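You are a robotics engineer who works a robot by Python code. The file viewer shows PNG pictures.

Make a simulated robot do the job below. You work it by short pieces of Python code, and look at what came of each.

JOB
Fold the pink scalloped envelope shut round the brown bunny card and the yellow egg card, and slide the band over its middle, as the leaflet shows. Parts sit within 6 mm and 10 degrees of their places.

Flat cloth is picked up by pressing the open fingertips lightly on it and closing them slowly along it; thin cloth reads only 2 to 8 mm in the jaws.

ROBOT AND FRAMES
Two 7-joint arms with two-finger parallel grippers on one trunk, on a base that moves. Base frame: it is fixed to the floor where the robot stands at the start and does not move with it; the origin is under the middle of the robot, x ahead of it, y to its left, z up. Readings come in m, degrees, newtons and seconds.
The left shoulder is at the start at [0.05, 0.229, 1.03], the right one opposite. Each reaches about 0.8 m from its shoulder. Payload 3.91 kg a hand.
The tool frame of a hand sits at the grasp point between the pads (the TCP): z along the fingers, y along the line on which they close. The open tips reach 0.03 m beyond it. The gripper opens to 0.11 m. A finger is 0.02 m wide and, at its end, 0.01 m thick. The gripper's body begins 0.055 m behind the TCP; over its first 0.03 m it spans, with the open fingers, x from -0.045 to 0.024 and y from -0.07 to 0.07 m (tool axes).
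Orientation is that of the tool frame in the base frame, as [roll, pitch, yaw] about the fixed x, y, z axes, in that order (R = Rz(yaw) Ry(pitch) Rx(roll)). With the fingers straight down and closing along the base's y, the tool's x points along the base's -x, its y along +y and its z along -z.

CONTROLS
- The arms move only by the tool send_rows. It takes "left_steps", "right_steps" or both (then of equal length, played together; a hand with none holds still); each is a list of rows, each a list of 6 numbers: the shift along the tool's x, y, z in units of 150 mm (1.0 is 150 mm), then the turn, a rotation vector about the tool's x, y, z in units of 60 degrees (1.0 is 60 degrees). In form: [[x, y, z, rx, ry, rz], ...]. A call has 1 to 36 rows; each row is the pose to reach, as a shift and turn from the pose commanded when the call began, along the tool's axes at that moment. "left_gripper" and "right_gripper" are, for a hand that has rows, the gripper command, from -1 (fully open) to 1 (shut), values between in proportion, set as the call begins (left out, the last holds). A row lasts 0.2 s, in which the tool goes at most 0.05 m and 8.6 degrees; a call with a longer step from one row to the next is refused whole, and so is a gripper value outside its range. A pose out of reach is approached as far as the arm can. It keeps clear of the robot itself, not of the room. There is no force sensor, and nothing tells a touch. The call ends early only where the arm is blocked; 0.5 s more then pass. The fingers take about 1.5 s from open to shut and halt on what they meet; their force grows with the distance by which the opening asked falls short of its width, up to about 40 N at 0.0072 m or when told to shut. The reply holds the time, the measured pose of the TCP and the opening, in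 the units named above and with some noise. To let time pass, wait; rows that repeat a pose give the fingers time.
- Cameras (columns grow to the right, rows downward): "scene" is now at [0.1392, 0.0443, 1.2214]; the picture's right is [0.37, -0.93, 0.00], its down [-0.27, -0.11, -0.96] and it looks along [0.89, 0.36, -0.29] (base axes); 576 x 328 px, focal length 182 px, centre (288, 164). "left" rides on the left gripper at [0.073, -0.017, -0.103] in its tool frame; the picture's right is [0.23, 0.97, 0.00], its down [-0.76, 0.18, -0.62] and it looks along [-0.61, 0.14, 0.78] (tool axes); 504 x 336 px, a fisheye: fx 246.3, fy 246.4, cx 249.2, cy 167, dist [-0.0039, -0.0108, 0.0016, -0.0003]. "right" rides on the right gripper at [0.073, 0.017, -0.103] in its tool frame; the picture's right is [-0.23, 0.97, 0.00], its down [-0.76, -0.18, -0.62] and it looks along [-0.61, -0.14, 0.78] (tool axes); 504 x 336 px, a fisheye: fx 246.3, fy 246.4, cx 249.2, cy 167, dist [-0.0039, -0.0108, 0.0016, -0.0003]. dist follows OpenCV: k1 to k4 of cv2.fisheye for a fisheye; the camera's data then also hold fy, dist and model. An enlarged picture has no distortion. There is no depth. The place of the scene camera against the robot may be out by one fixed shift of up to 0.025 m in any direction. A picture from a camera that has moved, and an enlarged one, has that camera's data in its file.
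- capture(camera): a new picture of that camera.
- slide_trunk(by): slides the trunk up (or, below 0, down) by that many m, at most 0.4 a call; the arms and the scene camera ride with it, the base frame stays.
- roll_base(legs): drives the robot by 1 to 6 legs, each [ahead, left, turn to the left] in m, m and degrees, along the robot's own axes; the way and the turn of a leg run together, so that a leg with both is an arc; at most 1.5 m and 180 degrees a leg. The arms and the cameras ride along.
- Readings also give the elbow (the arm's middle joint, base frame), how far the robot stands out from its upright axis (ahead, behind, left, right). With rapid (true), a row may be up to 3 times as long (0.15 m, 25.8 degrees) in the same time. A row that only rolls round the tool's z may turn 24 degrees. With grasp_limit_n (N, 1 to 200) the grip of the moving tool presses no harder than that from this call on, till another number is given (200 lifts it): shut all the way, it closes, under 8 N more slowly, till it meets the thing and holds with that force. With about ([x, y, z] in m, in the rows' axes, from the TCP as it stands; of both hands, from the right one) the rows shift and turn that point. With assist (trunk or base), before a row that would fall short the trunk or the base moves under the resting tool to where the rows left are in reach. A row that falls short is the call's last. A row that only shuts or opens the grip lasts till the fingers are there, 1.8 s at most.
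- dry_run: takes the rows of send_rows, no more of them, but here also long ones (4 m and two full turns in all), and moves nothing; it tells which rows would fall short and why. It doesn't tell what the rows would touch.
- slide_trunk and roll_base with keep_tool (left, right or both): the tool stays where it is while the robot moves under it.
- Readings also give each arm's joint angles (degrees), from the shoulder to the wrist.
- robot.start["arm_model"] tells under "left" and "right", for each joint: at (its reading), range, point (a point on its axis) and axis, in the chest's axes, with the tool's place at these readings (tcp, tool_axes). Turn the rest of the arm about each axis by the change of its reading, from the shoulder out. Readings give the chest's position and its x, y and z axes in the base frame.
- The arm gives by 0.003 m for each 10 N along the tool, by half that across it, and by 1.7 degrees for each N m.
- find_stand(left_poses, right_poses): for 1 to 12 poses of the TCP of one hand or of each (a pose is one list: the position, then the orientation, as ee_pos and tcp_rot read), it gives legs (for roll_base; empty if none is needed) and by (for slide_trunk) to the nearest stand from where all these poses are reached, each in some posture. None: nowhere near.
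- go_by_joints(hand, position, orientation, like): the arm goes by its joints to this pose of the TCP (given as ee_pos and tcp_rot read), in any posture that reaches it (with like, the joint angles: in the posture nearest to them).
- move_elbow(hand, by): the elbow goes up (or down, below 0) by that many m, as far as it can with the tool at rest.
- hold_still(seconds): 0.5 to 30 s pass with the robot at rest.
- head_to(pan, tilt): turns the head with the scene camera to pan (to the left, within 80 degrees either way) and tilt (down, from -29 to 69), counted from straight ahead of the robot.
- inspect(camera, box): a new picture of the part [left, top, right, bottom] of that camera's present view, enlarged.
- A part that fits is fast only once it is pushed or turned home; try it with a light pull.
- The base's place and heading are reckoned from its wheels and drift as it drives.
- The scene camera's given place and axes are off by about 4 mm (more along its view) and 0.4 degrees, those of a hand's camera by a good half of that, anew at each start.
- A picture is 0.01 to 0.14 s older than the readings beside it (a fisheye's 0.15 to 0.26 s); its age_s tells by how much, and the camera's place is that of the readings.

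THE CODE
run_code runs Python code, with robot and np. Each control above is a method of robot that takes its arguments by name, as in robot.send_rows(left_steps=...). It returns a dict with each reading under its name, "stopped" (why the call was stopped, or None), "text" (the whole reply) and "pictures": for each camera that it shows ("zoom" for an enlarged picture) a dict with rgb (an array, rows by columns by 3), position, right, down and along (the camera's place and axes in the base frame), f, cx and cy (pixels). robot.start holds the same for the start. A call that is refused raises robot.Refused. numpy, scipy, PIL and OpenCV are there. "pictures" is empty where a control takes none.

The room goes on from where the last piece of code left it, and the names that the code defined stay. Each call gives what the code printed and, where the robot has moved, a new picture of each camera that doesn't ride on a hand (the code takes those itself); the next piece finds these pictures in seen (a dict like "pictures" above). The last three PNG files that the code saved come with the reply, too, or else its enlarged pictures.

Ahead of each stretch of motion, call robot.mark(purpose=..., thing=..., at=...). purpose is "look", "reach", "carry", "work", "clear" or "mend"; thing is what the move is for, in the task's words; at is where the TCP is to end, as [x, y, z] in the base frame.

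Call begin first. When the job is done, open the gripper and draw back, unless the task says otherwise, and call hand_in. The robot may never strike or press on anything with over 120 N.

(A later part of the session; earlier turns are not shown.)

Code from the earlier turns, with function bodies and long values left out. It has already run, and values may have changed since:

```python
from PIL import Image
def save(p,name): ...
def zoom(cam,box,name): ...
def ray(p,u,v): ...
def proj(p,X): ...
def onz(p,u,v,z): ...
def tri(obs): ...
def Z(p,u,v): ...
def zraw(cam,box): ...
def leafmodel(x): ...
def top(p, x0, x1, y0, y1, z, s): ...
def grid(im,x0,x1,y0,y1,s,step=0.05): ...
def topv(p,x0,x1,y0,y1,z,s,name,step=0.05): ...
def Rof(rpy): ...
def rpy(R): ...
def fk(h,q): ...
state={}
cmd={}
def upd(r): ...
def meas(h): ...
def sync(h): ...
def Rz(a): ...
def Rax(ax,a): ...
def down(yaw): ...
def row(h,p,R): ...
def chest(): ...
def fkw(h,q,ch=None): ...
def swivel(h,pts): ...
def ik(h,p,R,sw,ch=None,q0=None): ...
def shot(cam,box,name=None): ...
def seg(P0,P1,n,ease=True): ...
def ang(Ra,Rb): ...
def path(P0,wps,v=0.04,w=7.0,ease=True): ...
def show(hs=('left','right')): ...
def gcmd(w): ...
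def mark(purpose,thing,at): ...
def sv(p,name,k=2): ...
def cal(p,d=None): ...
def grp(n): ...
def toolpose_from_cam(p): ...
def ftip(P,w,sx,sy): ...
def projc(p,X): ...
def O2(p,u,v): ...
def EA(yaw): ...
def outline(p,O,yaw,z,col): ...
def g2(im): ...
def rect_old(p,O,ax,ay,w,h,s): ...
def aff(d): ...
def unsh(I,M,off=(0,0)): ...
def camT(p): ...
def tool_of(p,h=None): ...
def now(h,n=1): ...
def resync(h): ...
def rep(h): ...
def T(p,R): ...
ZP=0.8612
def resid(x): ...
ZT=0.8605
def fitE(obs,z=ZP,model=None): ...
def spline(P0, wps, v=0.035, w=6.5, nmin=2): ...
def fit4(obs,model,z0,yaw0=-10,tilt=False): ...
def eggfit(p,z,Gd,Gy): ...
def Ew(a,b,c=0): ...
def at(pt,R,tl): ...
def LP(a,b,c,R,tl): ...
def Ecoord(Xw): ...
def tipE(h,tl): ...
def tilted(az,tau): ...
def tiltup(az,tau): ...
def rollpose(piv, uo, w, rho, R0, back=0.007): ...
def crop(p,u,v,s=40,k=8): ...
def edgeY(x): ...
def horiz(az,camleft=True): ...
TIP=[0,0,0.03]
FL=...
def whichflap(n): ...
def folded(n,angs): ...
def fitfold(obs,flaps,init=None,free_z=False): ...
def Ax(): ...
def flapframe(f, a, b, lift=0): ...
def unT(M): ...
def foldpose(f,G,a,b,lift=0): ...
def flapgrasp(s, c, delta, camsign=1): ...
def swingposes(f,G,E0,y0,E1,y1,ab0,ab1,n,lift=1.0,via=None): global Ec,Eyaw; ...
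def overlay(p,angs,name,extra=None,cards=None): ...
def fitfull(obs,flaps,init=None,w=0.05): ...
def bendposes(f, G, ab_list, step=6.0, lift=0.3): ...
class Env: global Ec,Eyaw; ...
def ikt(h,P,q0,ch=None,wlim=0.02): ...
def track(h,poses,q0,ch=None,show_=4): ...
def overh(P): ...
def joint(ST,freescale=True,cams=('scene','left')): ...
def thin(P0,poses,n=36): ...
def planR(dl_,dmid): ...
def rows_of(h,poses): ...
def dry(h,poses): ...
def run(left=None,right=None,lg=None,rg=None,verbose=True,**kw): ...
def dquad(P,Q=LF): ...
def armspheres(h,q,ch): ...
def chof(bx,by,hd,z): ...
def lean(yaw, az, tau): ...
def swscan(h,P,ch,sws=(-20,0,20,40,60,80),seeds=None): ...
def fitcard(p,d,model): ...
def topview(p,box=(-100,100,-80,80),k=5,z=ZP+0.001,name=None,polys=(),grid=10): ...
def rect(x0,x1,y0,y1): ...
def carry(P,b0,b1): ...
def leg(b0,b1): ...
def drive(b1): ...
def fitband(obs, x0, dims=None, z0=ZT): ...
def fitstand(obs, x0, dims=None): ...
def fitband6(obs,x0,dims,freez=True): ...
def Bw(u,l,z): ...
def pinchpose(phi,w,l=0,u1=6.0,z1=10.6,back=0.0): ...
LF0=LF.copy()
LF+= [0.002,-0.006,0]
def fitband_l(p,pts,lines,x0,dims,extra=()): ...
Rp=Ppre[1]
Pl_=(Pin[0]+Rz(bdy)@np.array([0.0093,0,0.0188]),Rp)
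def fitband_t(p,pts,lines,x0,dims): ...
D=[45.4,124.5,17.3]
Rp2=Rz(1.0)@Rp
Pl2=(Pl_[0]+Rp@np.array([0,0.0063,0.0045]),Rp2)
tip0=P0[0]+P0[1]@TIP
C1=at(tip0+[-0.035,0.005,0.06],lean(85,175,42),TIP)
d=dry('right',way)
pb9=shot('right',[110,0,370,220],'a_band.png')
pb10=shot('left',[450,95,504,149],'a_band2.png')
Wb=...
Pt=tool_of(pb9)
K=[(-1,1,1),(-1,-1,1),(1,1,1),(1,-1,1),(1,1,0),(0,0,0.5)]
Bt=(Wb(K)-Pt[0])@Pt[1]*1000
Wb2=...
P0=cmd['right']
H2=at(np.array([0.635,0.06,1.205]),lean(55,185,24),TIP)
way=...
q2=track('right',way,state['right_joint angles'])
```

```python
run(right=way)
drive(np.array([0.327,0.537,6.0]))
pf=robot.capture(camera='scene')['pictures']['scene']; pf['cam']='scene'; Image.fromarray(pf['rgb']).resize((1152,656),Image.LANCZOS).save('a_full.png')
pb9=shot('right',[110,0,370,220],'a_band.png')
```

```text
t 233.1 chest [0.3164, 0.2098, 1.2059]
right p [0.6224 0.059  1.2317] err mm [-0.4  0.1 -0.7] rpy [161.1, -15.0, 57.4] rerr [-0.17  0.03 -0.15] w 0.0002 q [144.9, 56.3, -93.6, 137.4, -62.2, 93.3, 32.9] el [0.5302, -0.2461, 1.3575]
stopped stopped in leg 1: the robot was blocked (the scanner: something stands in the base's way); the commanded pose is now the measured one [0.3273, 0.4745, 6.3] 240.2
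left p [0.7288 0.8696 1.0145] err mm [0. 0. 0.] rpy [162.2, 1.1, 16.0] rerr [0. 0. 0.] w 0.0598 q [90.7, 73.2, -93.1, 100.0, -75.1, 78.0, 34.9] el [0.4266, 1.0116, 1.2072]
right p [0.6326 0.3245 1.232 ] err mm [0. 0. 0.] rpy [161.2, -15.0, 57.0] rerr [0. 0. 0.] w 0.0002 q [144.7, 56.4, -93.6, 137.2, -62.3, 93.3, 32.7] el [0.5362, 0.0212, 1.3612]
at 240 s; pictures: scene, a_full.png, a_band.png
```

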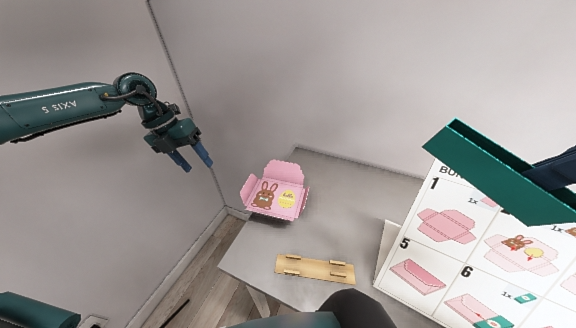

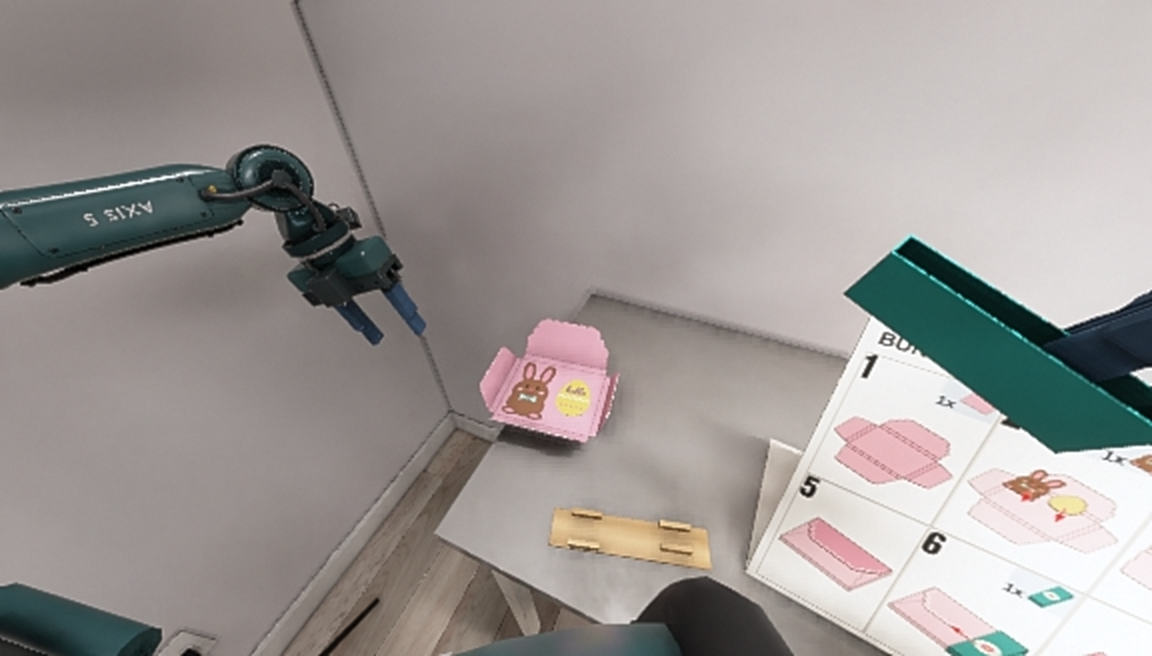

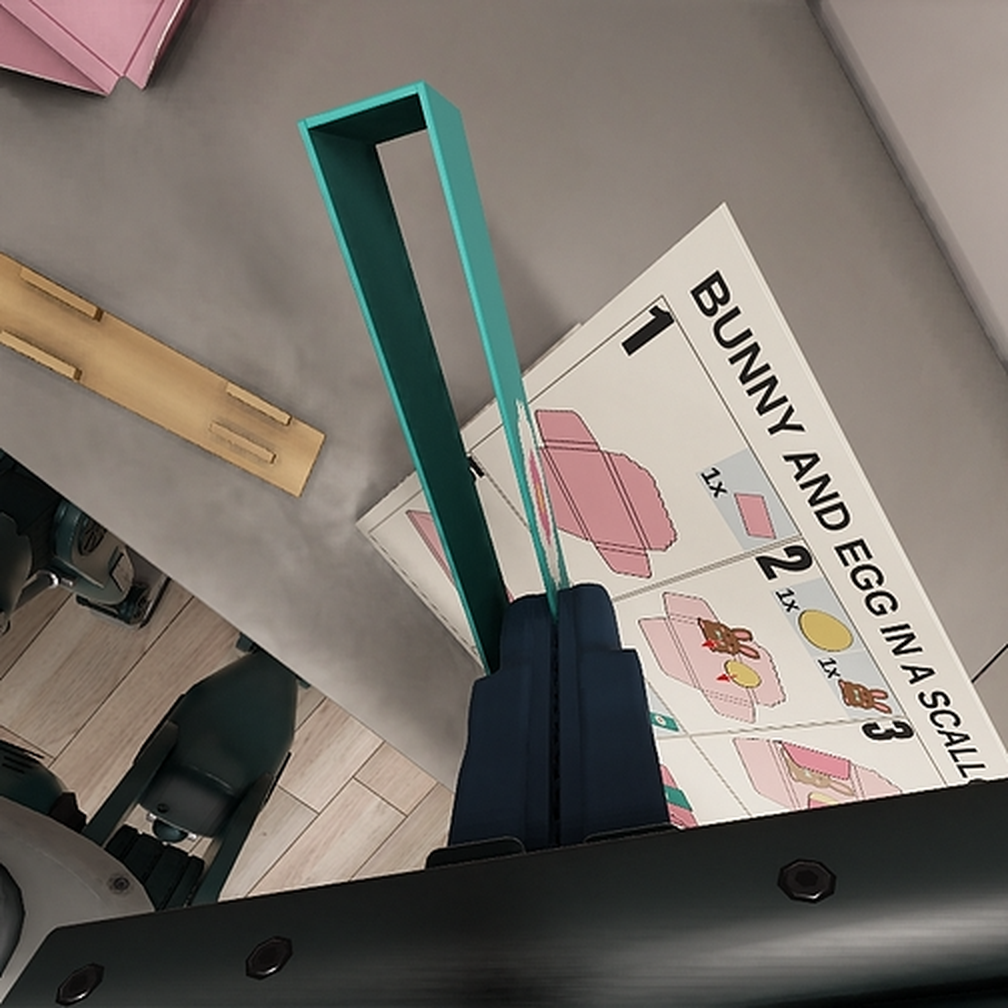

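```python
ps=shot('scene',[235,155,320,230],'a_scene.png'); pt=shot('scene',[205,215,400,320],'a_table.png')
for yy in (0.66,0.68,0.70):
    for xx in (0.585,0.61):
        P=at(np.array([xx,yy,ZT+0.036]),Rof([180,0,-4]),TIP)
        print(xx,yy,[(s,int(m),round(float(c),3)) for s,m,c,q in swscan('right',P,None,sws=(0,15,30),seeds=[[100,0,-80,70,-60,70,80]])])
```

```text
0.585 0.66 [(0, 9, 0.038), (15, 7, 0.072), (30, 3, 0.122)]
0.61 0.66 [(0, 10, 0.033), (15, 8, 0.067), (30, 4, 0.115)]
0.585 0.68 [(0, 6, 0.052), (15, 3, 0.083), (30, 0, 0.128)]
0.61 0.68 [(0, 7, 0.047), (15, 5, 0.077), (30, 1, 0.121)]
0.585 0.7 [(0, 2, 0.068), (15, 0, 0.096)]
0.61 0.7 [(0, 3, 0.063), (15, 1, 0.09)]
at 240 s; pictures: a_scene.png, a_table.png
```

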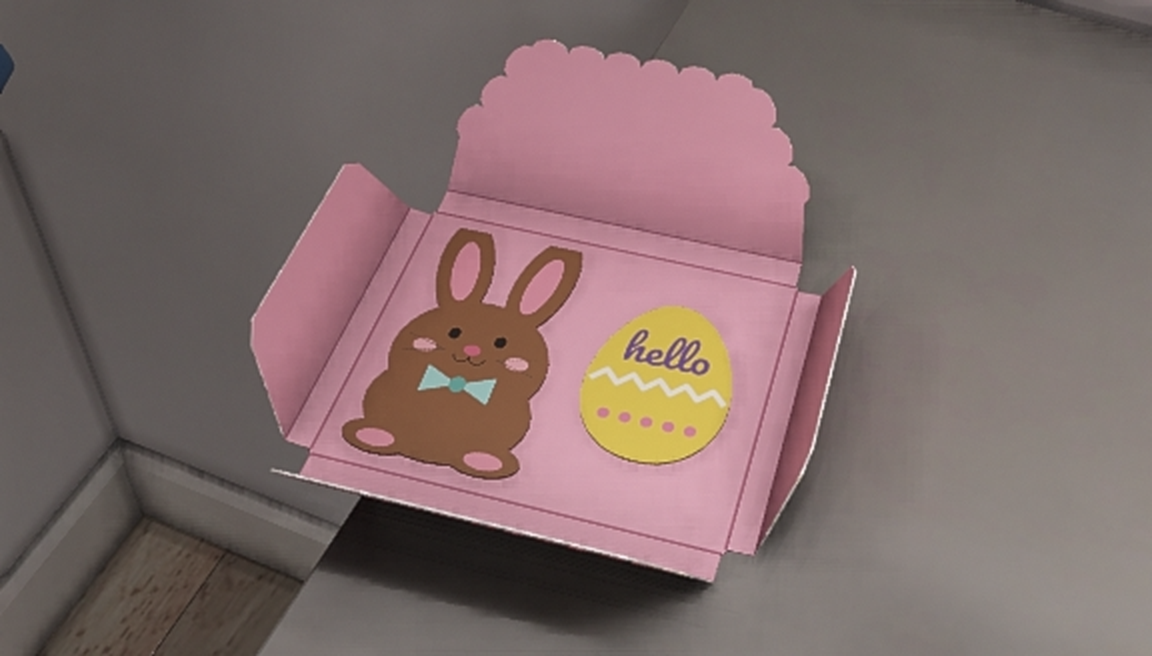

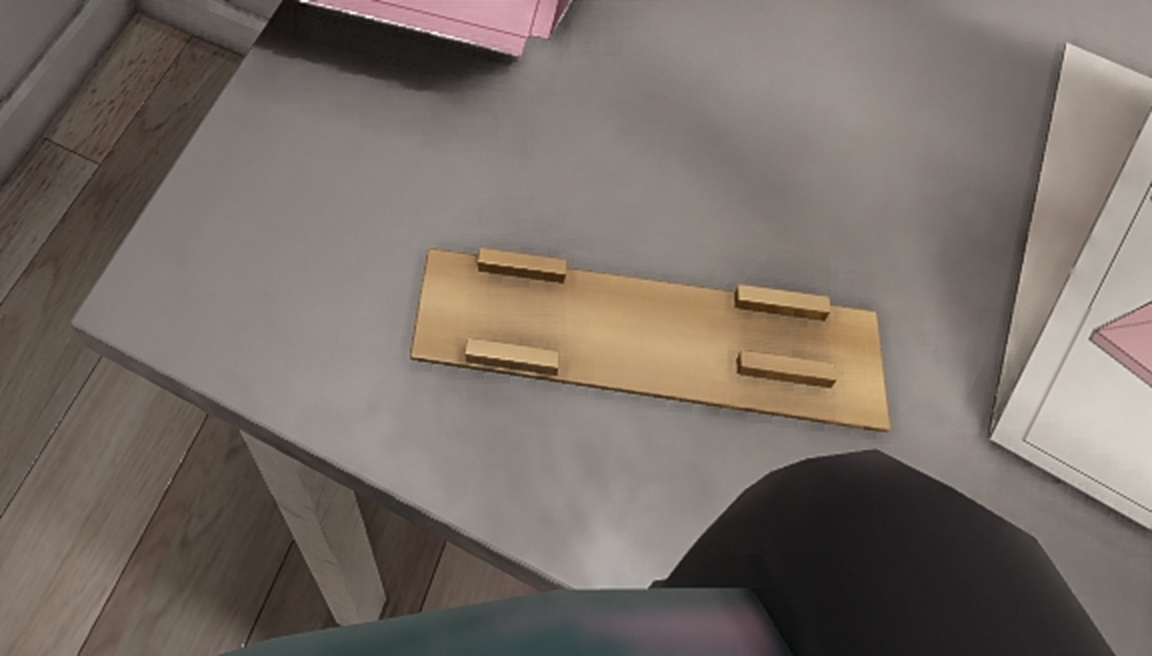

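```python
oS=(ps,{'gTL':(448,189),'gTR':(801,263),'iLt':(432,214),'gLt':(409,209),'iRt':(797,292),'gRt':(820,295),'iLb':(309,447),'gLb':(286,439),'iRb':(727,549),'gRb':(754,554),'lf1':(252,319),'lf0':(252,346),'lf2':(344,164),'lf3':(360,164),'gBR':(712,581),'bf2':(271,469),'rf2':(853,267)})
ANG={'L':(2,68),'R':(2,68),'B':(1,61),'T':(1,61)}
t,Wf,res=fitfull([oS],['L','R','B'],ANG,w=4)
Ec=np.r_[t[:2],ZP]; Eyaw=t[2]
for k,uv in {'knot':(457,384),'dot':(646,422)}.items(): print(k,np.round(Ecoord(onz(*O2(ps,*uv),ZP+0.0015)),1))
e0=onz(*O2(pt,73,325),ZT); e1=onz(*O2(ps,656,58),ZT); e2=onz(*O2(ps,360,499),ZT); print(e0,e2,e1,'front',onz(*O2(pt,590,588),ZT))
ed=[e0,e1]; print('check',edgeY(e2[0])-e2[1])
print('rest',[np.round(onz(*O2(pt,*uv),ZT+0.002),3) for uv in [(412,357),(429,249),(877,312),(890,428)]])
lb=onz(*O2(pt,991,438),ZT); lt=onz(*O2(pb9,724,203),1.126); print('leaflet',lb,lt)
print('edge at E x',[round(float(Ecoord([x,edgeY(x),ZT])[0]),1) for x in (0.73,0.787,0.845)])
```

```text
[ 0.7894  0.6616  2.3439  0.5802  0.2153 -0.3843  5.5833 65.5082  8.1139 64.6432 14.225  45.6921] rms 1.90
knot [-34.5 -18.9   2.2]
dot [ 36.3 -16.2   2.2]
[0.5525 0.7209 0.8605] [0.7156 0.7082 0.8605] [0.9644 0.684  0.8605] front [0.5362 0.5025 0.8605]
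check -0.001930332065532614
rest [array([0.584, 0.587, 0.862]), array([0.624, 0.595, 0.862]), array([0.657, 0.413, 0.862]), array([0.617, 0.407, 0.862])]
leaflet [0.6263 0.3698 0.8605] [0.7762 0.3392 1.126 ]
edge at E x [-45.7, -38.3, -30.7]
at 240 s; pictures: none, as the robot has not moved
```

```python
LF[:]=LF0+[0.007,-0.006,0]
Rs=Rof([180,0,-3]); BT=np.array([0.0264,-0.0081,0.0652])   # band's lower-face centre in the right tool frame
BS=np.array([0.600,0.676,ZT]); Pset=at(BS+[0,0,0.0008],Rs,BT); print(Pset[0],Rs[:,1])
P0=cmd['right']
way=spline(P0,[at(np.array([0.615,0.47,1.12]),lean(25,190,14),TIP),(Pset[0]+[0,-0.02,0.07],Rs),(Pset[0]+[0,0,0.015],Rs)],v=0.038)+path((Pset[0]+[0,0,0.015],Rs),[Pset],v=0.006)
print(len(way),dry('right',way)); q2=track('right',way,state['right_joint angles'])
for q,P in list(zip(q2,way))[::2]+[(q2[-1],way[-1])]:
    S=armspheres('right',q,None); hp_=[P[0]+P[1]@np.array([x,y,z]) for x,y,z in [(0.09,-.017,.066),(0.09,0,.02),(0,.07,-.055),(0,-.07,-.055),(0.09,0.017,-.11)]]
    print(np.round(q),round(float((dquad(S[:,:3])-S[:,3]).min()),3),round(float(dquad(hp_).min()),3),round(swivel('right',fkw('right',q)[2])))
```

```text
[0.5732 0.6693 0.9265] [-0.0523 -0.9986  0.    ]
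19 every row is in reach
max err 0.0 at 14/19 margins [26.  2. 34.  7. 78. 24. 54.] end [  94.  -19. -109.   91.  -86.   69.  118.]
[144.  53. -94. 137. -62.  91.  39.] 0.206 0.127 18
[142.  42. -96. 136. -62.  85.  55.] 0.2 0.143 27
[139.  30. -99. 133. -63.  77.  73.] 0.199 0.17 34
[ 135.   15. -102.  127.  -65.   69.   90.] 0.215 0.189 39
[ 130.   -0. -105.  117.  -64.   65.  102.] 0.23 0.221 41
[ 123.  -12. -108.  105.  -64.   61.  109.] 0.211 0.252 41
[ 114.  -19. -111.   97.  -68.   60.  114.] 0.174 0.266 36
[ 104.  -21. -113.   92.  -76.   62.  116.] 0.134 0.266 29
[  99.  -20. -111.   91.  -82.   66.  117.] 0.111 0.264 23
[  94.  -19. -109.   91.  -86.   69.  118.] 0.093 0.262 18
[  94.  -19. -109.   91.  -86.   69.  118.] 0.093 0.262 18
at 240 s; pictures: scene
```

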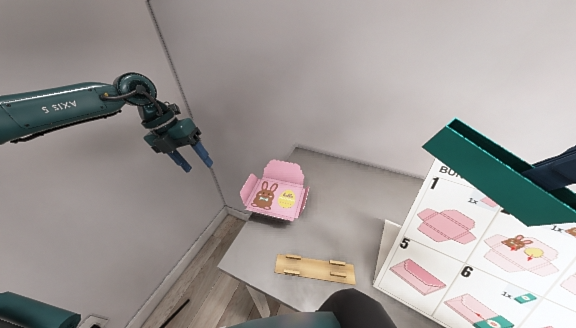

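```python
Ph=(Pset[0]+[0,0,0.006],Rs)
way=spline(P0,[at(np.array([0.615,0.47,1.12]),lean(25,190,14),TIP),(Pset[0]+[0,-0.02,0.07],Rs),Ph],v=0.036)
mark('carry','band (stand it ready near the envelope)',Pset[0])
run(right=way+[Ph])
pb9=shot('right',[110,0,370,220],'a_band.png'); rep('right')
pl=robot.capture(camera='left')['pictures']['left']; pl['cam']='left'; uv=projc(pl,np.array([BS+[0,0,0.02]]))[0]; print(uv)
pb10=shot('left',[int(max(0,uv[0]-60)),int(max(0,uv[1]-60)),int(min(504,uv[0]+60)),int(uv[1]+60)],'a_band2.png')
```

```text
t 243.9 chest [0.3266, 0.4781, 1.2088]
right p [0.5735 0.67   0.9341] err mm [0.3 0.7 1.6] rpy [179.9, 0.0, -3.0] rerr [-0.1   0.01  0.  ] w 0.0002 q [102.5, -22.0, -113.8, 90.8, -77.1, 62.0, 116.3] el [0.6618, 0.4148, 1.2603]
right cam-pose [0.573  0.6691 0.933 ] err mm [-0.2 -0.1  0.5] rerr [-0.24  0.18 -0.08]
[288.7895 189.7695]
at 244 s; pictures: scene, a_band.png, a_band2.png
```

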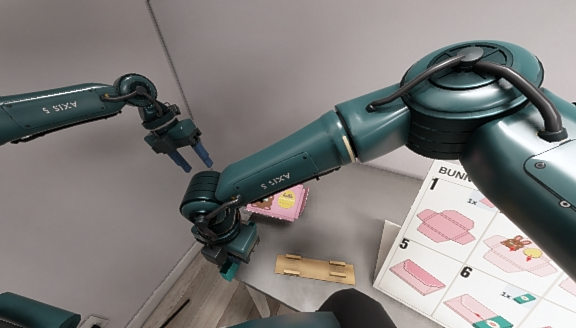

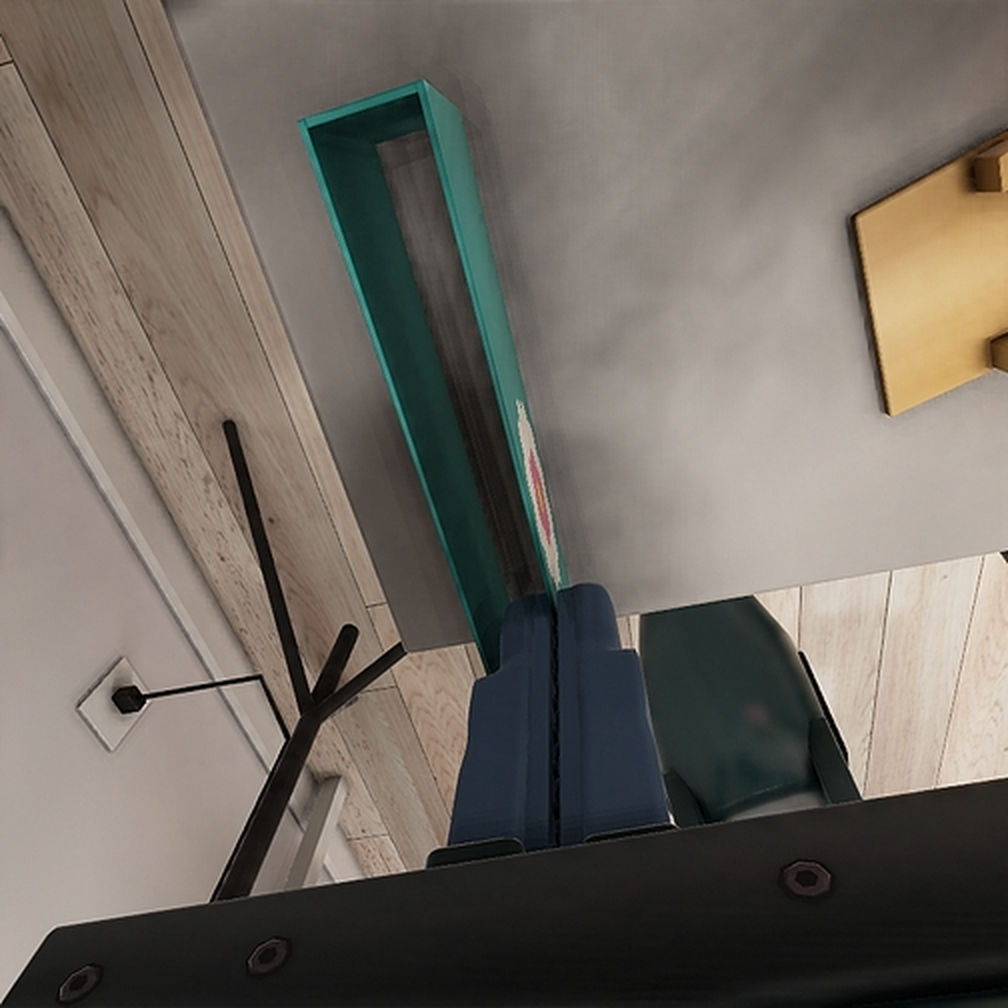

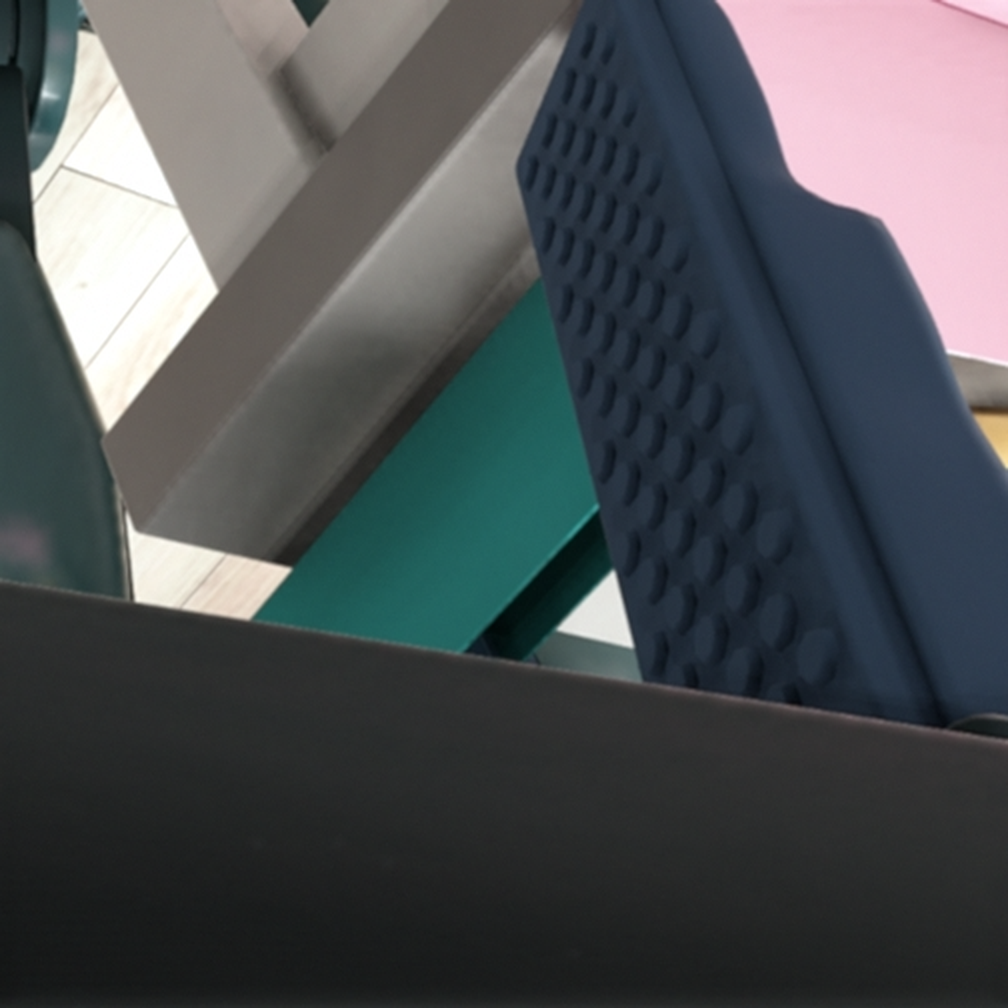

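```python
def hboxes(h,w=0.0):
    w=w*500; s=-1 if h=='left' else 1
    return np.array([[-10,10,-w-10,w+10,5,30],[-12,12,-w-18,w+18,-55,5],[-24,24,-66,66,-105,-55],[-48,-20,-20,20,-95,-55],[-45,45,-45,45,-150,-105],[-60,60,-60,60,-240,-150],[58,102,s*19-22,s*19+22,-134,-90]])/1000
def hpts(h,P,w=0.0,n=5):
    g=np.linspace(0,1,n); G=np.array([[a,b,c] for a in g for b in g for c in g if min(a,b,c)==0 or max(a,b,c)==1])
    return np.vstack([b[0::2]+G*(b[1::2]-b[0::2]) for b in hboxes(h,w)])@P[1].T+P[0]
def hdist(h,P,X_,w=0.0,skip=0):
    L_=(np.atleast_2d(X_)-P[0])@P[1]; return min(np.linalg.norm(np.maximum(0,np.maximum(b[0::2]-L_,L_-b[1::2])),axis=1).min() for b in hboxes(h,w)[skip:])
def hh(PL,PR,wl=0,wr=0): return min(hdist('left',PL,hpts('right',PR,wr),wl),hdist('right',PR,hpts('left',PL,wl),wr))
OUT={'L':[(0,57.6),(36,46),(42,39)],'R':[(0,57.6),(36,46),(42,39)],'B':[(0,73.7),(66,57.8),(72,51)],'T':[(0,73.7),(28,72),(48,62),(62,53),(69,40)]}
def flappts(f,a,b):
    F=flapframe(f,a,b); o=np.array(OUT[f]); out=[]
    for s in np.linspace(0,o[-1,0],9):
        hw=np.interp(s,o[:,0],o[:,1])
        out+=[(F@np.array([s/1000,c/1000,0,1]))[:3] for c in np.linspace(-hw,hw,13)]
    return np.array(out)
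CORN=np.array([[x,y,0.03] for x in(-0.009,0.009) for y in(-0.009,0.009)])
def pushpose(f,a,b,sl,c,R,gap=0.0):
    # closed fingertips touching the flap's outer face; inner-most (leading) tip edge at sl mm from the outer crease, centre c mm along the crease
    F=flapframe(f,a,b); O=F[:3,3]; d,cc,n=F[:3,0],F[:3,1],F[:3,2]; C=CORN@R.T
    u=Ax()@FL[f][0]; lead=C[np.argsort(C@u)[:2]]; lead=lead[np.argmax(lead@n)]
    return (O+d*(sl/1000-lead@d)+cc*(c/1000-(R@TIP)@cc)+n*(-0.00035-gap/1000-(C@n).max()),R)
def low(P): return float(((CORN@P[1].T+P[0])[:,2].min()-ZT)*1000)
def stand(x,y,z,R):
    C=CORN@R.T; p=Ew(x,y,0)-R@TIP; p[2]=ZT+z/1000-C[:,2].min(); return (p,R)
def stroke(f,keys,c,R,step=4.5):
    # keys: (theta, outer, sl)
    k=np.array(keys,float); n=int(np.ceil((k[-1,0]-k[0,0])/step)); out=[]
    for th in np.linspace(k[0,0],k[-1,0],n+1):
        b=np.interp(th,k[:,0],k[:,1]); out.append(pushpose(f,th-b,b,np.interp(th,k[:,0],k[:,2]),c,R))
    return out
RRt=lean(Eyaw,-138,25); RLh=lean(Eyaw,92,20)
KS=[(70,68,14),(95,80,12),(120,93,15),(165,93,28),(186,93,41),(191,93,41.5)]
SR=stroke('R',KS,12,RRt); SR0=(SR[0][0]+Ax()@FL['R'][0]*0.012,RRt); HL=stand(9,46,0.7,RLh)
for P in [SR0]+SR[::4]+[SR[-1]]: print(np.round(Ecoord(P[0]+P[1]@TIP),1),'low %.1f'%low(P),'hh %.3f'%hh(HL,P),'B,T %.3f %.3f'%(hdist('right',P,flappts('B',1,61)),hdist('right',P,flappts('T',1,61))))
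print('holder to flaps',[round(float(hdist('left',HL,flappts(*k))),3) for k in [('T',1,61),('L',2,68),('L',72,68),('R',98,93),('R',72,68),('B',60,90),('B',92,90)]])
up=(Pset[0]+[0,0,0.03],Rs)
wayR=spline(up,[at(Ew(40,-150,105),lean(0,-120,8),TIP),at(Ew(122,-20,60),RRt,TIP),SR0],v=0.035)
q2=track('right',wayR+SR,state['right_joint angles'])
for q,P in list(zip(q2,wayR+SR))[:len(wayR)+6:2]:
    S=armspheres('right',q,None); print(np.round(q),round(float((dquad(S[:,:3])-S[:,3]).min()),3),round(swivel('right',fkw('right',q)[2])),'hand-leaflet %.3f'%dquad(hpts('right',P)).min(),'flaps %.3f'%min(hdist('right',P,flappts(*k)) for k in [('B',1,61),('R',2,68)]))
```

```text
[110.4  12.    8.4] low 3.1 hh 0.035 B,T 0.067 0.060
[98.4 12.   8.4] low 3.1 hh 0.025 B,T 0.059 0.055
[94.7 12.  15.4] low 10.1 hh 0.025 B,T 0.060 0.057
[90.2 12.  17.2] low 11.9 hh 0.022 B,T 0.058 0.056
[84.  12.  19.6] low 14.2 hh 0.020 B,T 0.056 0.056
[74.2 12.  21.9] low 16.5 hh 0.018 B,T 0.053 0.056
[63.4 12.  19.6] low 14.3 hh 0.018 B,T 0.050 0.054
[49.5 12.  16.8] low 11.5 hh 0.013 B,T 0.046 0.053
[40.3 12.  11.1] low 5.8 hh 0.009 B,T 0.043 0.052
holder to flaps [0.016, 0.027, 0.022, 0.015, 0.029, 0.03, 0.023]
max err 0.0 at 7/39 margins [61.  7. 24. 33. 49. 51. 56.] end [  88.    4. -113.   87. -114.   51.   99.]
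[ 106.  -16. -110.   96.  -78.   64.  116.] 0.132 28 hand-leaflet 0.252 flaps 0.089
[ 108.   -6. -109.  103.  -81.   62.  113.] 0.131 27 hand-leaflet 0.213 flaps 0.064
[ 109.    4. -113.  109.  -90.   57.  110.] 0.118 28 hand-leaflet 0.160 flaps 0.040
[ 107.   14. -119.  111. -103.   51.  108.] 0.076 28 hand-leaflet 0.102 flaps 0.043
[ 102.   16. -122.  106. -113.   46.  106.] 0.038 28 hand-leaflet 0.072 flaps 0.014
[  95.   13. -123.   98. -115.   43.  104.] 0.01 26 hand-leaflet 0.075 flaps 0.001
[  94.   11. -122.   96. -114.   45.  103.] 0.014 25 hand-leaflet 0.088 flaps 0.000
[  95.   12. -120.   96. -114.   46.  102.] 0.016 24 hand-leaflet 0.090 flaps 0.000
[  94.   12. -120.   96. -114.   46.  102.] 0.016 23 hand-leaflet 0.092 flaps 0.000
at 244 s; pictures: none, as the robot has not moved
```

```python
def armspheres(h,q,ch,n=13):
    p,R,pts=fkw(h,q,ch); S=[]
    for a,b,r0,r1 in [(pts[1],pts[3],0.06,0.06),(pts[3],pts[5],0.05,0.04),(pts[5],p-R[:,2]*0.09,0.055,0.045)]:
        for s in np.linspace(0,1,n): S.append(np.r_[a+(b-a)*s,r0+(r1-r0)*s])
    return np.array(S)
def hhwho(PL,PR):
    Xr=hpts('right',PR); L_=(Xr-PL[0])@PL[1]; d=np.array([np.linalg.norm(np.maximum(0,np.maximum(b[0::2]-L_,L_-b[1::2])),axis=1) for b in hboxes('left')])
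    i,j=np.unravel_index(d.argmin(),d.shape); return int(i),int(j//(len(Xr)//7)),round(float(d.min()),3)
for tl in (20,28):
  for az,tau in [(-138,25),(-155,25),(-165,32)]:
    R_=lean(Eyaw,az,tau); S_=stroke('R',KS,8,R_); print(tl,az,tau,hhwho(stand(9,46,0.7,lean(Eyaw,92,tl)),S_[-1]),'B %.3f'%hdist('right',S_[-1],flappts('B',1,61)))
for cfg in [(0.327,0.4745,6.3,1.205),(0.327,0.4745,6.3,1.27),(0.325,0.4745,-2,1.205)]:
  ch=chof(*cfg); print(cfg)
  for az,tau in [(-138,25),(-160,28)]:
    R_=lean(Eyaw,az,tau)
    for k,P in {'r1':at(Ew(108,8,9),R_,TIP),'r2a':at(Ew(25,-100,22),R_,TIP),'r3':at(Ew(45,8,12),R_,TIP)}.items():
        print('  ',az,k,[(s,int(m),round(float(c),3)) for s,m,c,q in swscan('right',P,ch,sws=(25,35,45),seeds=[[94,12,-120,96,-114,46,102]])])
  P=at(Ew(-75-46-12+22,0,8),Rof([90,0,Eyaw+6]),TIP); print('   ins',[(s,int(m)) for s,m,c,q in swscan('left',P,ch,sws=(0,20,40),seeds=[[45,60,-95,65,19,74,-53]])])
```

```text
20 -138 25 (3, 2, 0.01) B 0.039
20 -155 25 (3, 2, 0.003) B 0.034
20 -165 32 (3, 2, 0.016) B 0.021
28 -138 25 (2, 2, 0.022) B 0.039
28 -155 25 (3, 2, 0.012) B 0.034
28 -165 32 (3, 2, 0.017) B 0.021
(0.327, 0.4745, 6.3, 1.205)
   -138 r1 [(25, 25, 0.013), (35, 17, 0.026), (45, 10, 0.041)]
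   -138 r2a [(25, 19, 0.066), (35, 15, 0.1), (45, 10, 0.129)]
   -138 r3 [(25, 25, 0.034), (35, 20, 0.053), (45, 13, 0.075)]
   -160 r1 [(25, 25, 0.029), (35, 18, 0.045), (45, 11, 0.064)]
   -160 r2a [(25, 12, 0.071), (35, 8, 0.107), (45, 4, 0.144)]
   -160 r3 [(25, 20, 0.047), (35, 16, 0.071), (45, 11, 0.095)]
   ins [(0, 19), (20, 20), (40, 19)]
(0.327, 0.4745, 6.3, 1.27)
   -138 r1 [(25, 21, 0.021), (35, 14, 0.033), (45, 6, 0.048)]
   -138 r2a [(25, 16, 0.088), (35, 11, 0.115), (45, 6, 0.142)]
   -138 r3 [(25, 22, 0.049), (35, 15, 0.067), (45, 8, 0.087)]
   -160 r1 [(25, 21, 0.039), (35, 13, 0.054), (45, 6, 0.073)]
   -160 r2a [(25, 9, 0.094), (35, 5, 0.128), (45, 0, 0.162)]
   -160 r3 [(25, 17, 0.066), (35, 13, 0.086), (45, 8, 0.109)]
   ins []
(0.325, 0.4745, -2, 1.205)
   -138 r1 [(25, 25, 0.026), (35, 19, 0.037), (45, 12, 0.05)]
   -138 r2a [(25, 11, 0.081), (35, 7, 0.113), (45, 3, 0.138)]
   -138 r3 [(25, 15, 0.05), (35, 11, 0.065), (45, 7, 0.083)]
   -160 r1 [(25, 21, 0.044), (35, 17, 0.057), (45, 12, 0.073)]
   -160 r2a [(25, 5, 0.089), (35, 1, 0.12)]
   -160 r3 [(25, 10, 0.067), (35, 7, 0.084), (45, 3, 0.104)]
   ins [(0, 23), (20, 24), (40, 23)]
at 244 s; pictures: none, as the robot has not moved
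```

```python
Pset2=(Pset[0]+[0,0,-0.0012],Rs)
run(right=path(cmd['right'],[Pset2],v=0.003)+[Pset2],verbose=False)
mark('clear','band',Pset2[0]+[0,0,0.03])
run(right=[Pset2],rg=0.006,verbose=False)
up=(Pset2[0]+[0,0,0.028],Rs)
run(right=path(Pset2,[up],v=0.010))
pb9=shot('right',[110,0,370,220],'a_band.png')
```

```text
t 247.2 chest [0.3271, 0.478, 1.2035]
right p [0.5724 0.6704 0.9539] err mm [-0.8  1.1  0.6] rpy [179.9, 0.0, -3.0] rerr [-0.1   0.01 -0.  ] w 0.0059 q [100.7, -19.3, -107.9, 92.0, -79.7, 68.5, 117.1] el [0.6698, 0.4087, 1.2541]
at 247 s; pictures: scene, a_band.png
```

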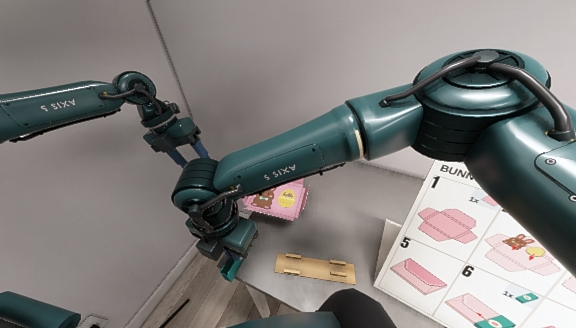

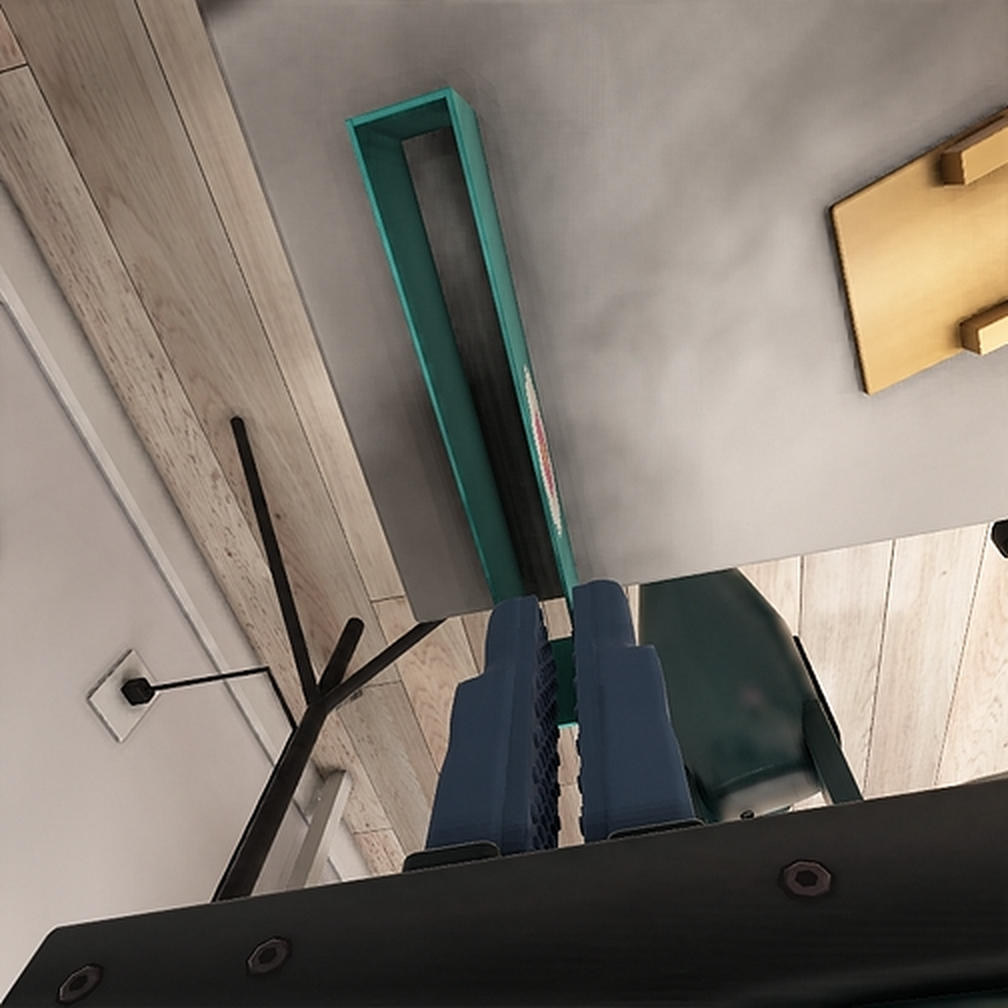

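```python
def stroke(f,keys,c,Rf,step=4.5):
    k=np.array(keys,float); n=int(np.ceil((k[-1,0]-k[0,0])/step)); out=[]
    for i,th in enumerate(np.linspace(k[0,0],k[-1,0],n+1)):
        b=np.interp(th,k[:,0],k[:,1]); out.append(pushpose(f,th-b,b,np.interp(th,k[:,0],k[:,2]),c,Rf(i/n) if callable(Rf) else Rf))
    return out
RRf=lambda s:lean(Eyaw,-157+22*s,26+2*s); RLh=lean(Eyaw,84,27)
KS=[(70,68,18),(95,80,14),(120,93,16),(160,93,27),(186,93,41),(191,93,41.5)]
SR=stroke('R',KS,4,RRf); SR0=(SR[0][0]+Ax()@FL['R'][0]*0.014+[0,0,0.004],SR[0][1]); HL=stand(9,46,0.7,RLh); HLh=(HL[0]+[0,0,0.012],RLh)
print([hhwho(HL,P) for P in SR[::9]+[SR[-1]]],[round(low(P),1) for P in SR[::3]])
wayR=spline(cmd['right'],[at(Ew(62,-165,78),lean(0,-150,10),TIP),at(Ew(122,-55,48),lean(Eyaw,-157,22),TIP),SR0],v=0.03)
wayL=spline(cmd['left'],[at(Ew(-70,25,100),lean(Eyaw+4,88,24),TIP),at(Ew(-3,44,45),RLh,TIP),HLh],v=0.026)
n=max(len(wayR),len(wayL)); wayL=[cmd['left']]*(n-len(wayL))+wayL; wayR=wayR+[SR0]*(n-len(wayR)); print(n)
print(robot.dry_run(left_steps=rows_of('left',wayL),right_steps=rows_of('right',wayR))['text'])
q2=track('right',wayR+SR,state['right_joint angles'])
FO=np.vstack([flappts(k,*v) for k,v in ANG.items()])
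for q,P,PL in list(zip(q2,wayR,wayL))[1::2]:
    S=armspheres('right',q,None); print(np.round(q),round(float((dquad(S[:,:3])-S[:,3]).min()),3),round(swivel('right',fkw('right',q)[2])),'flaps R %.3f L %.3f'%(hdist('right',P,FO),hdist('left',PL,FO)),'hh %.3f'%hh(PL,P))
```

```text
[(2, 2, 0.045), (2, 2, 0.042), (2, 2, 0.039), (0, 0, 0.028), (0, 0, 0.028)] [7.4, 7.2, 13.8, 14.8, 15.8, 17.3, 16.3, 13.3, 11.5, 5.7]
12
every row is in reach
max err 0.0 at 2/40 margins [63.  7. 24. 28. 44. 47. 51.] end [  88.    7. -113.   91. -119.   50.  104.]
[ 103.  -11. -108.  103.  -86.   67.  120.] 0.107 23 flaps R 0.083 L 0.106 hh 0.150
[ 106.   -2. -111.  112.  -94.   64.  121.] 0.111 25 flaps R 0.052 L 0.082 hh 0.169
[ 106.    6. -116.  116. -103.   61.  119.] 0.1 28 flaps R 0.037 L 0.060 hh 0.160
[ 104.   10. -121.  112. -113.   58.  116.] 0.071 29 flaps R 0.019 L 0.060 hh 0.125
[ 100.   10. -123.  105. -117.   54.  112.] 0.043 28 flaps R 0.008 L 0.036 hh 0.079
[  98.    9. -123.  101. -119.   53.  111.] 0.032 27 flaps R 0.001 L 0.020 hh 0.053
at 247 s; pictures: scene
```

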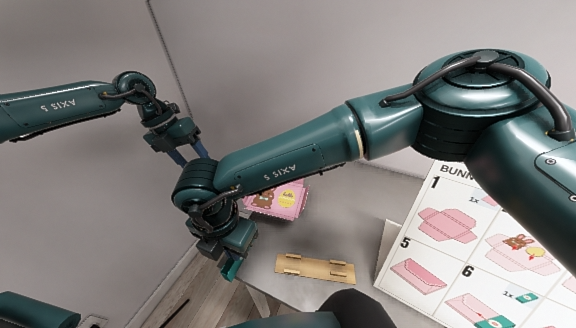

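```python
SR0=(SR[0][0]+Ax()@FL['R'][0]*0.023+[0,0,0.004],SR[0][1])
wayR=spline(cmd['right'],[at(Ew(62,-165,78),lean(0,-155,10),TIP),at(Ew(128,-55,48),lean(Eyaw,-162,22),TIP),SR0],v=0.024)
wayL=spline(cmd['left'],[at(Ew(-70,25,100),lean(Eyaw+4,88,24),TIP),at(Ew(-3,44,45),RLh,TIP),HLh],v=0.021)
n=max(len(wayR),len(wayL)); wayL=[cmd['left']]*(n-len(wayL))+wayL; wayR=wayR+[SR0]*(n-len(wayR))
mark('reach','right side flap of the envelope',SR0[0])
run(left=wayL+[HLh],right=wayR+[SR0],lg=0.001,rg=0.001)
S=armspheres('right',np.array(state['right_joint angles']),None); print('clear',(dquad(S[:,:3])-S[:,3]).min())
pl=shot('left',[130,0,440,230]); overlay(pl,ANG,'a_left.png'); pr=shot('right',[60,0,370,230]); overlay(pr,ANG,'a_right.png')
```

```text
t 250.8 chest [0.3274, 0.4781, 1.2056]
left p [0.8368 0.6678 0.9041] err mm [-0.4 -0.3 -0.5] rpy [153.3, 3.9, 1.7] rerr [0.05 0.12 0.25] w 0.0056 q [76.9, 34.7, -93.4, 73.5, -71.3, 65.8, 27.6] el [0.5921, 0.896, 1.1418]
right p [0.7877 0.5345 0.9041] err mm [1.3 0.8 0.2] rpy [-170.1, -24.3, 0.4] rerr [ 0.13 -0.08  0.21] w 0.0 q [101.3, 8.4, -127.4, 101.9, -118.3, 49.1, 113.3] el [0.7088, 0.2579, 1.2537]
clear 0.039269618360461375
at 251 s; pictures: scene, a_left.png, a_right.png
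```

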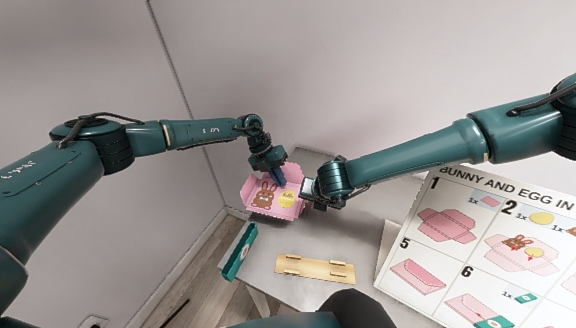

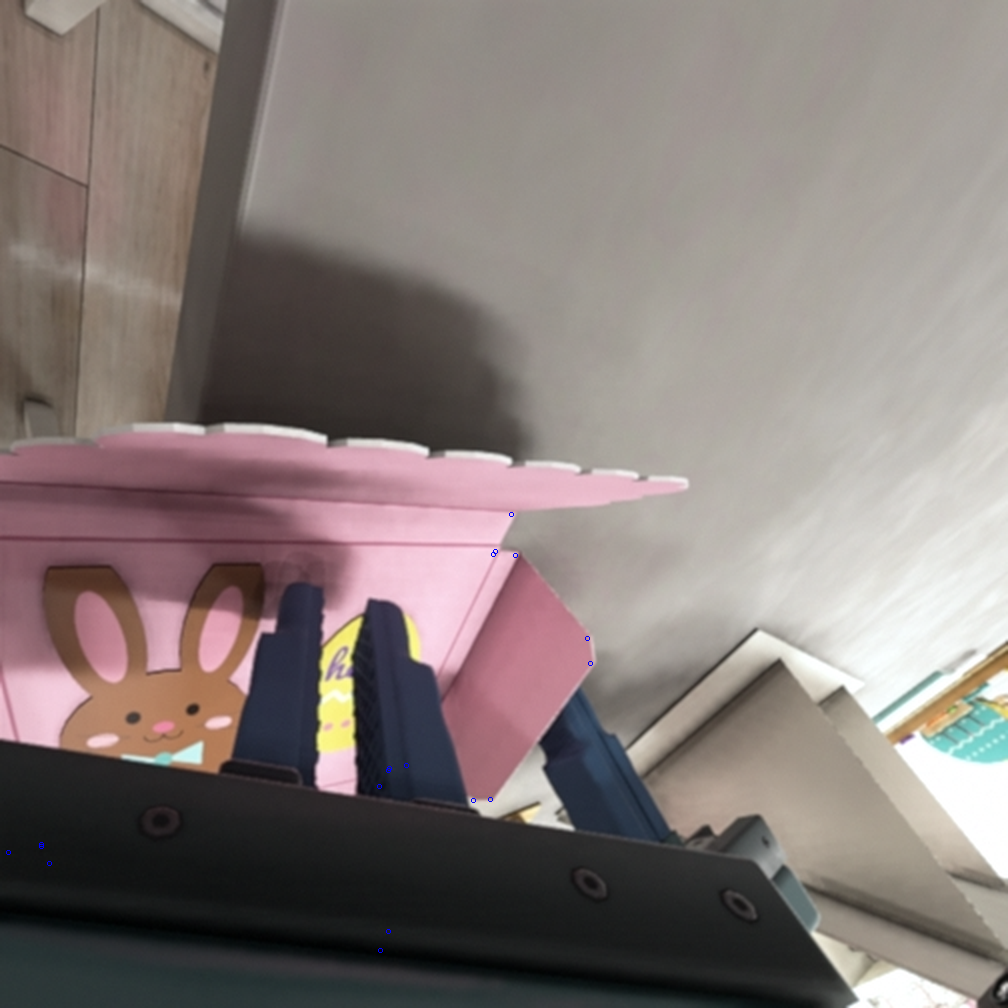

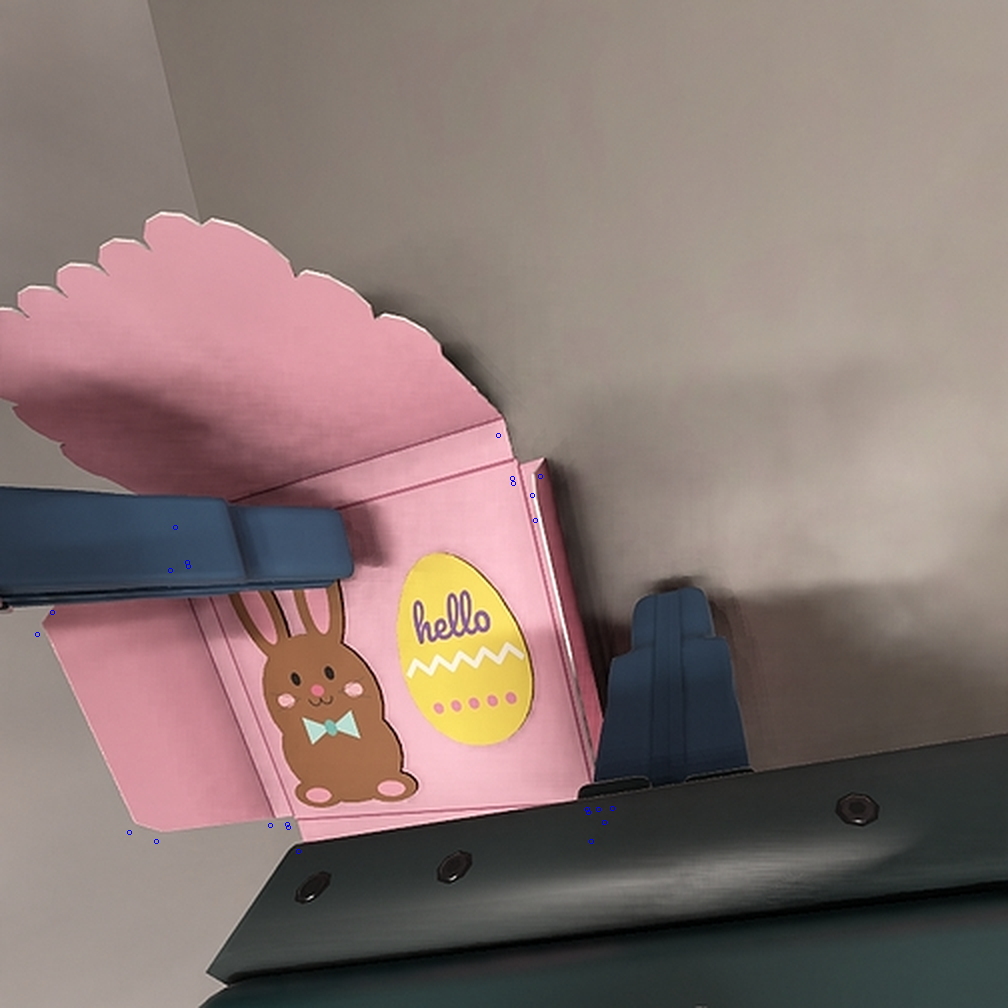

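```python
oR=(pr,{'gTR':(502,417),'iRt':(520,463),'gRt':(545,458),'rf3':(533,473),'iLb':(292,818),'gLb':(275,818),'gBL':(303,840),'lf1':(137,823),'lf0':(164,831),'lf2':(43,624)})
oL=(pl,{'gTR':(515,511),'iRt':(497,550),'gRt':(519,551),'rf3':(591,637),'rf2':(595,664),'rf1':(492,799),'rf0':(474,799)})
tR,WfR,res=fitfull([oR],['L','R'],ANG,w=0.3); print(np.round(res[:-3].reshape(-1,2),1).tolist())
tL,WfL,res=fitfull([oL],['R'],ANG,w=1.5)
print(Ec,Eyaw)
PLn,PRn=now('left'),now('right'); rep('left'); rep('right')
w=state['left_grip_width']/2
ex=[PLn[0]+PLn[1]@np.array([x,y,0.03]) for x in(-0.01,0.01) for y in (-w-0.01,w+0.01)]+[PRn[0]+PRn[1]@np.array([x,y,0.03]) for x in(-0.01,0.01) for y in (-0.01,0.01)]
overlay(pr,ANG,'a_right.png',extra=ex); ps=shot('scene',[235,155,335,230]); overlay(ps,ANG,'a_scene.png',extra=ex)
```

```text
[ 0.7942  0.6596  3.1073 -1.964   0.1583  0.8448 -3.5502 74.0679  0.5754 72.729 ] rms 1.05
[[1.1, -0.0], [-1.8, 2.0], [0.7, -0.8], [-0.1, -0.6], [-0.7, -2.2], [1.0, -1.5], [0.8, 2.2], [-0.1, 0.2], [-0.4, 0.9], [-0.2, -0.3]]
[ 0.7912  0.6623  2.6115  0.2266  0.7033 -0.2725  3.3132 67.4395] rms 0.70
[0.7894 0.6616 0.8612] 2.3439236716301752
left cam-pose [0.8363 0.6672 0.9039] err mm [-0.9 -0.9 -0.7] rerr [ 0.12 -0.05  0.06]
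right cam-pose [0.7891 0.5333 0.9036] err mm [ 2.7 -0.4 -0.3] rerr [ 0.09 -0.03 -0.07]
at 251 s; pictures: a_right.png, a_scene.png
```

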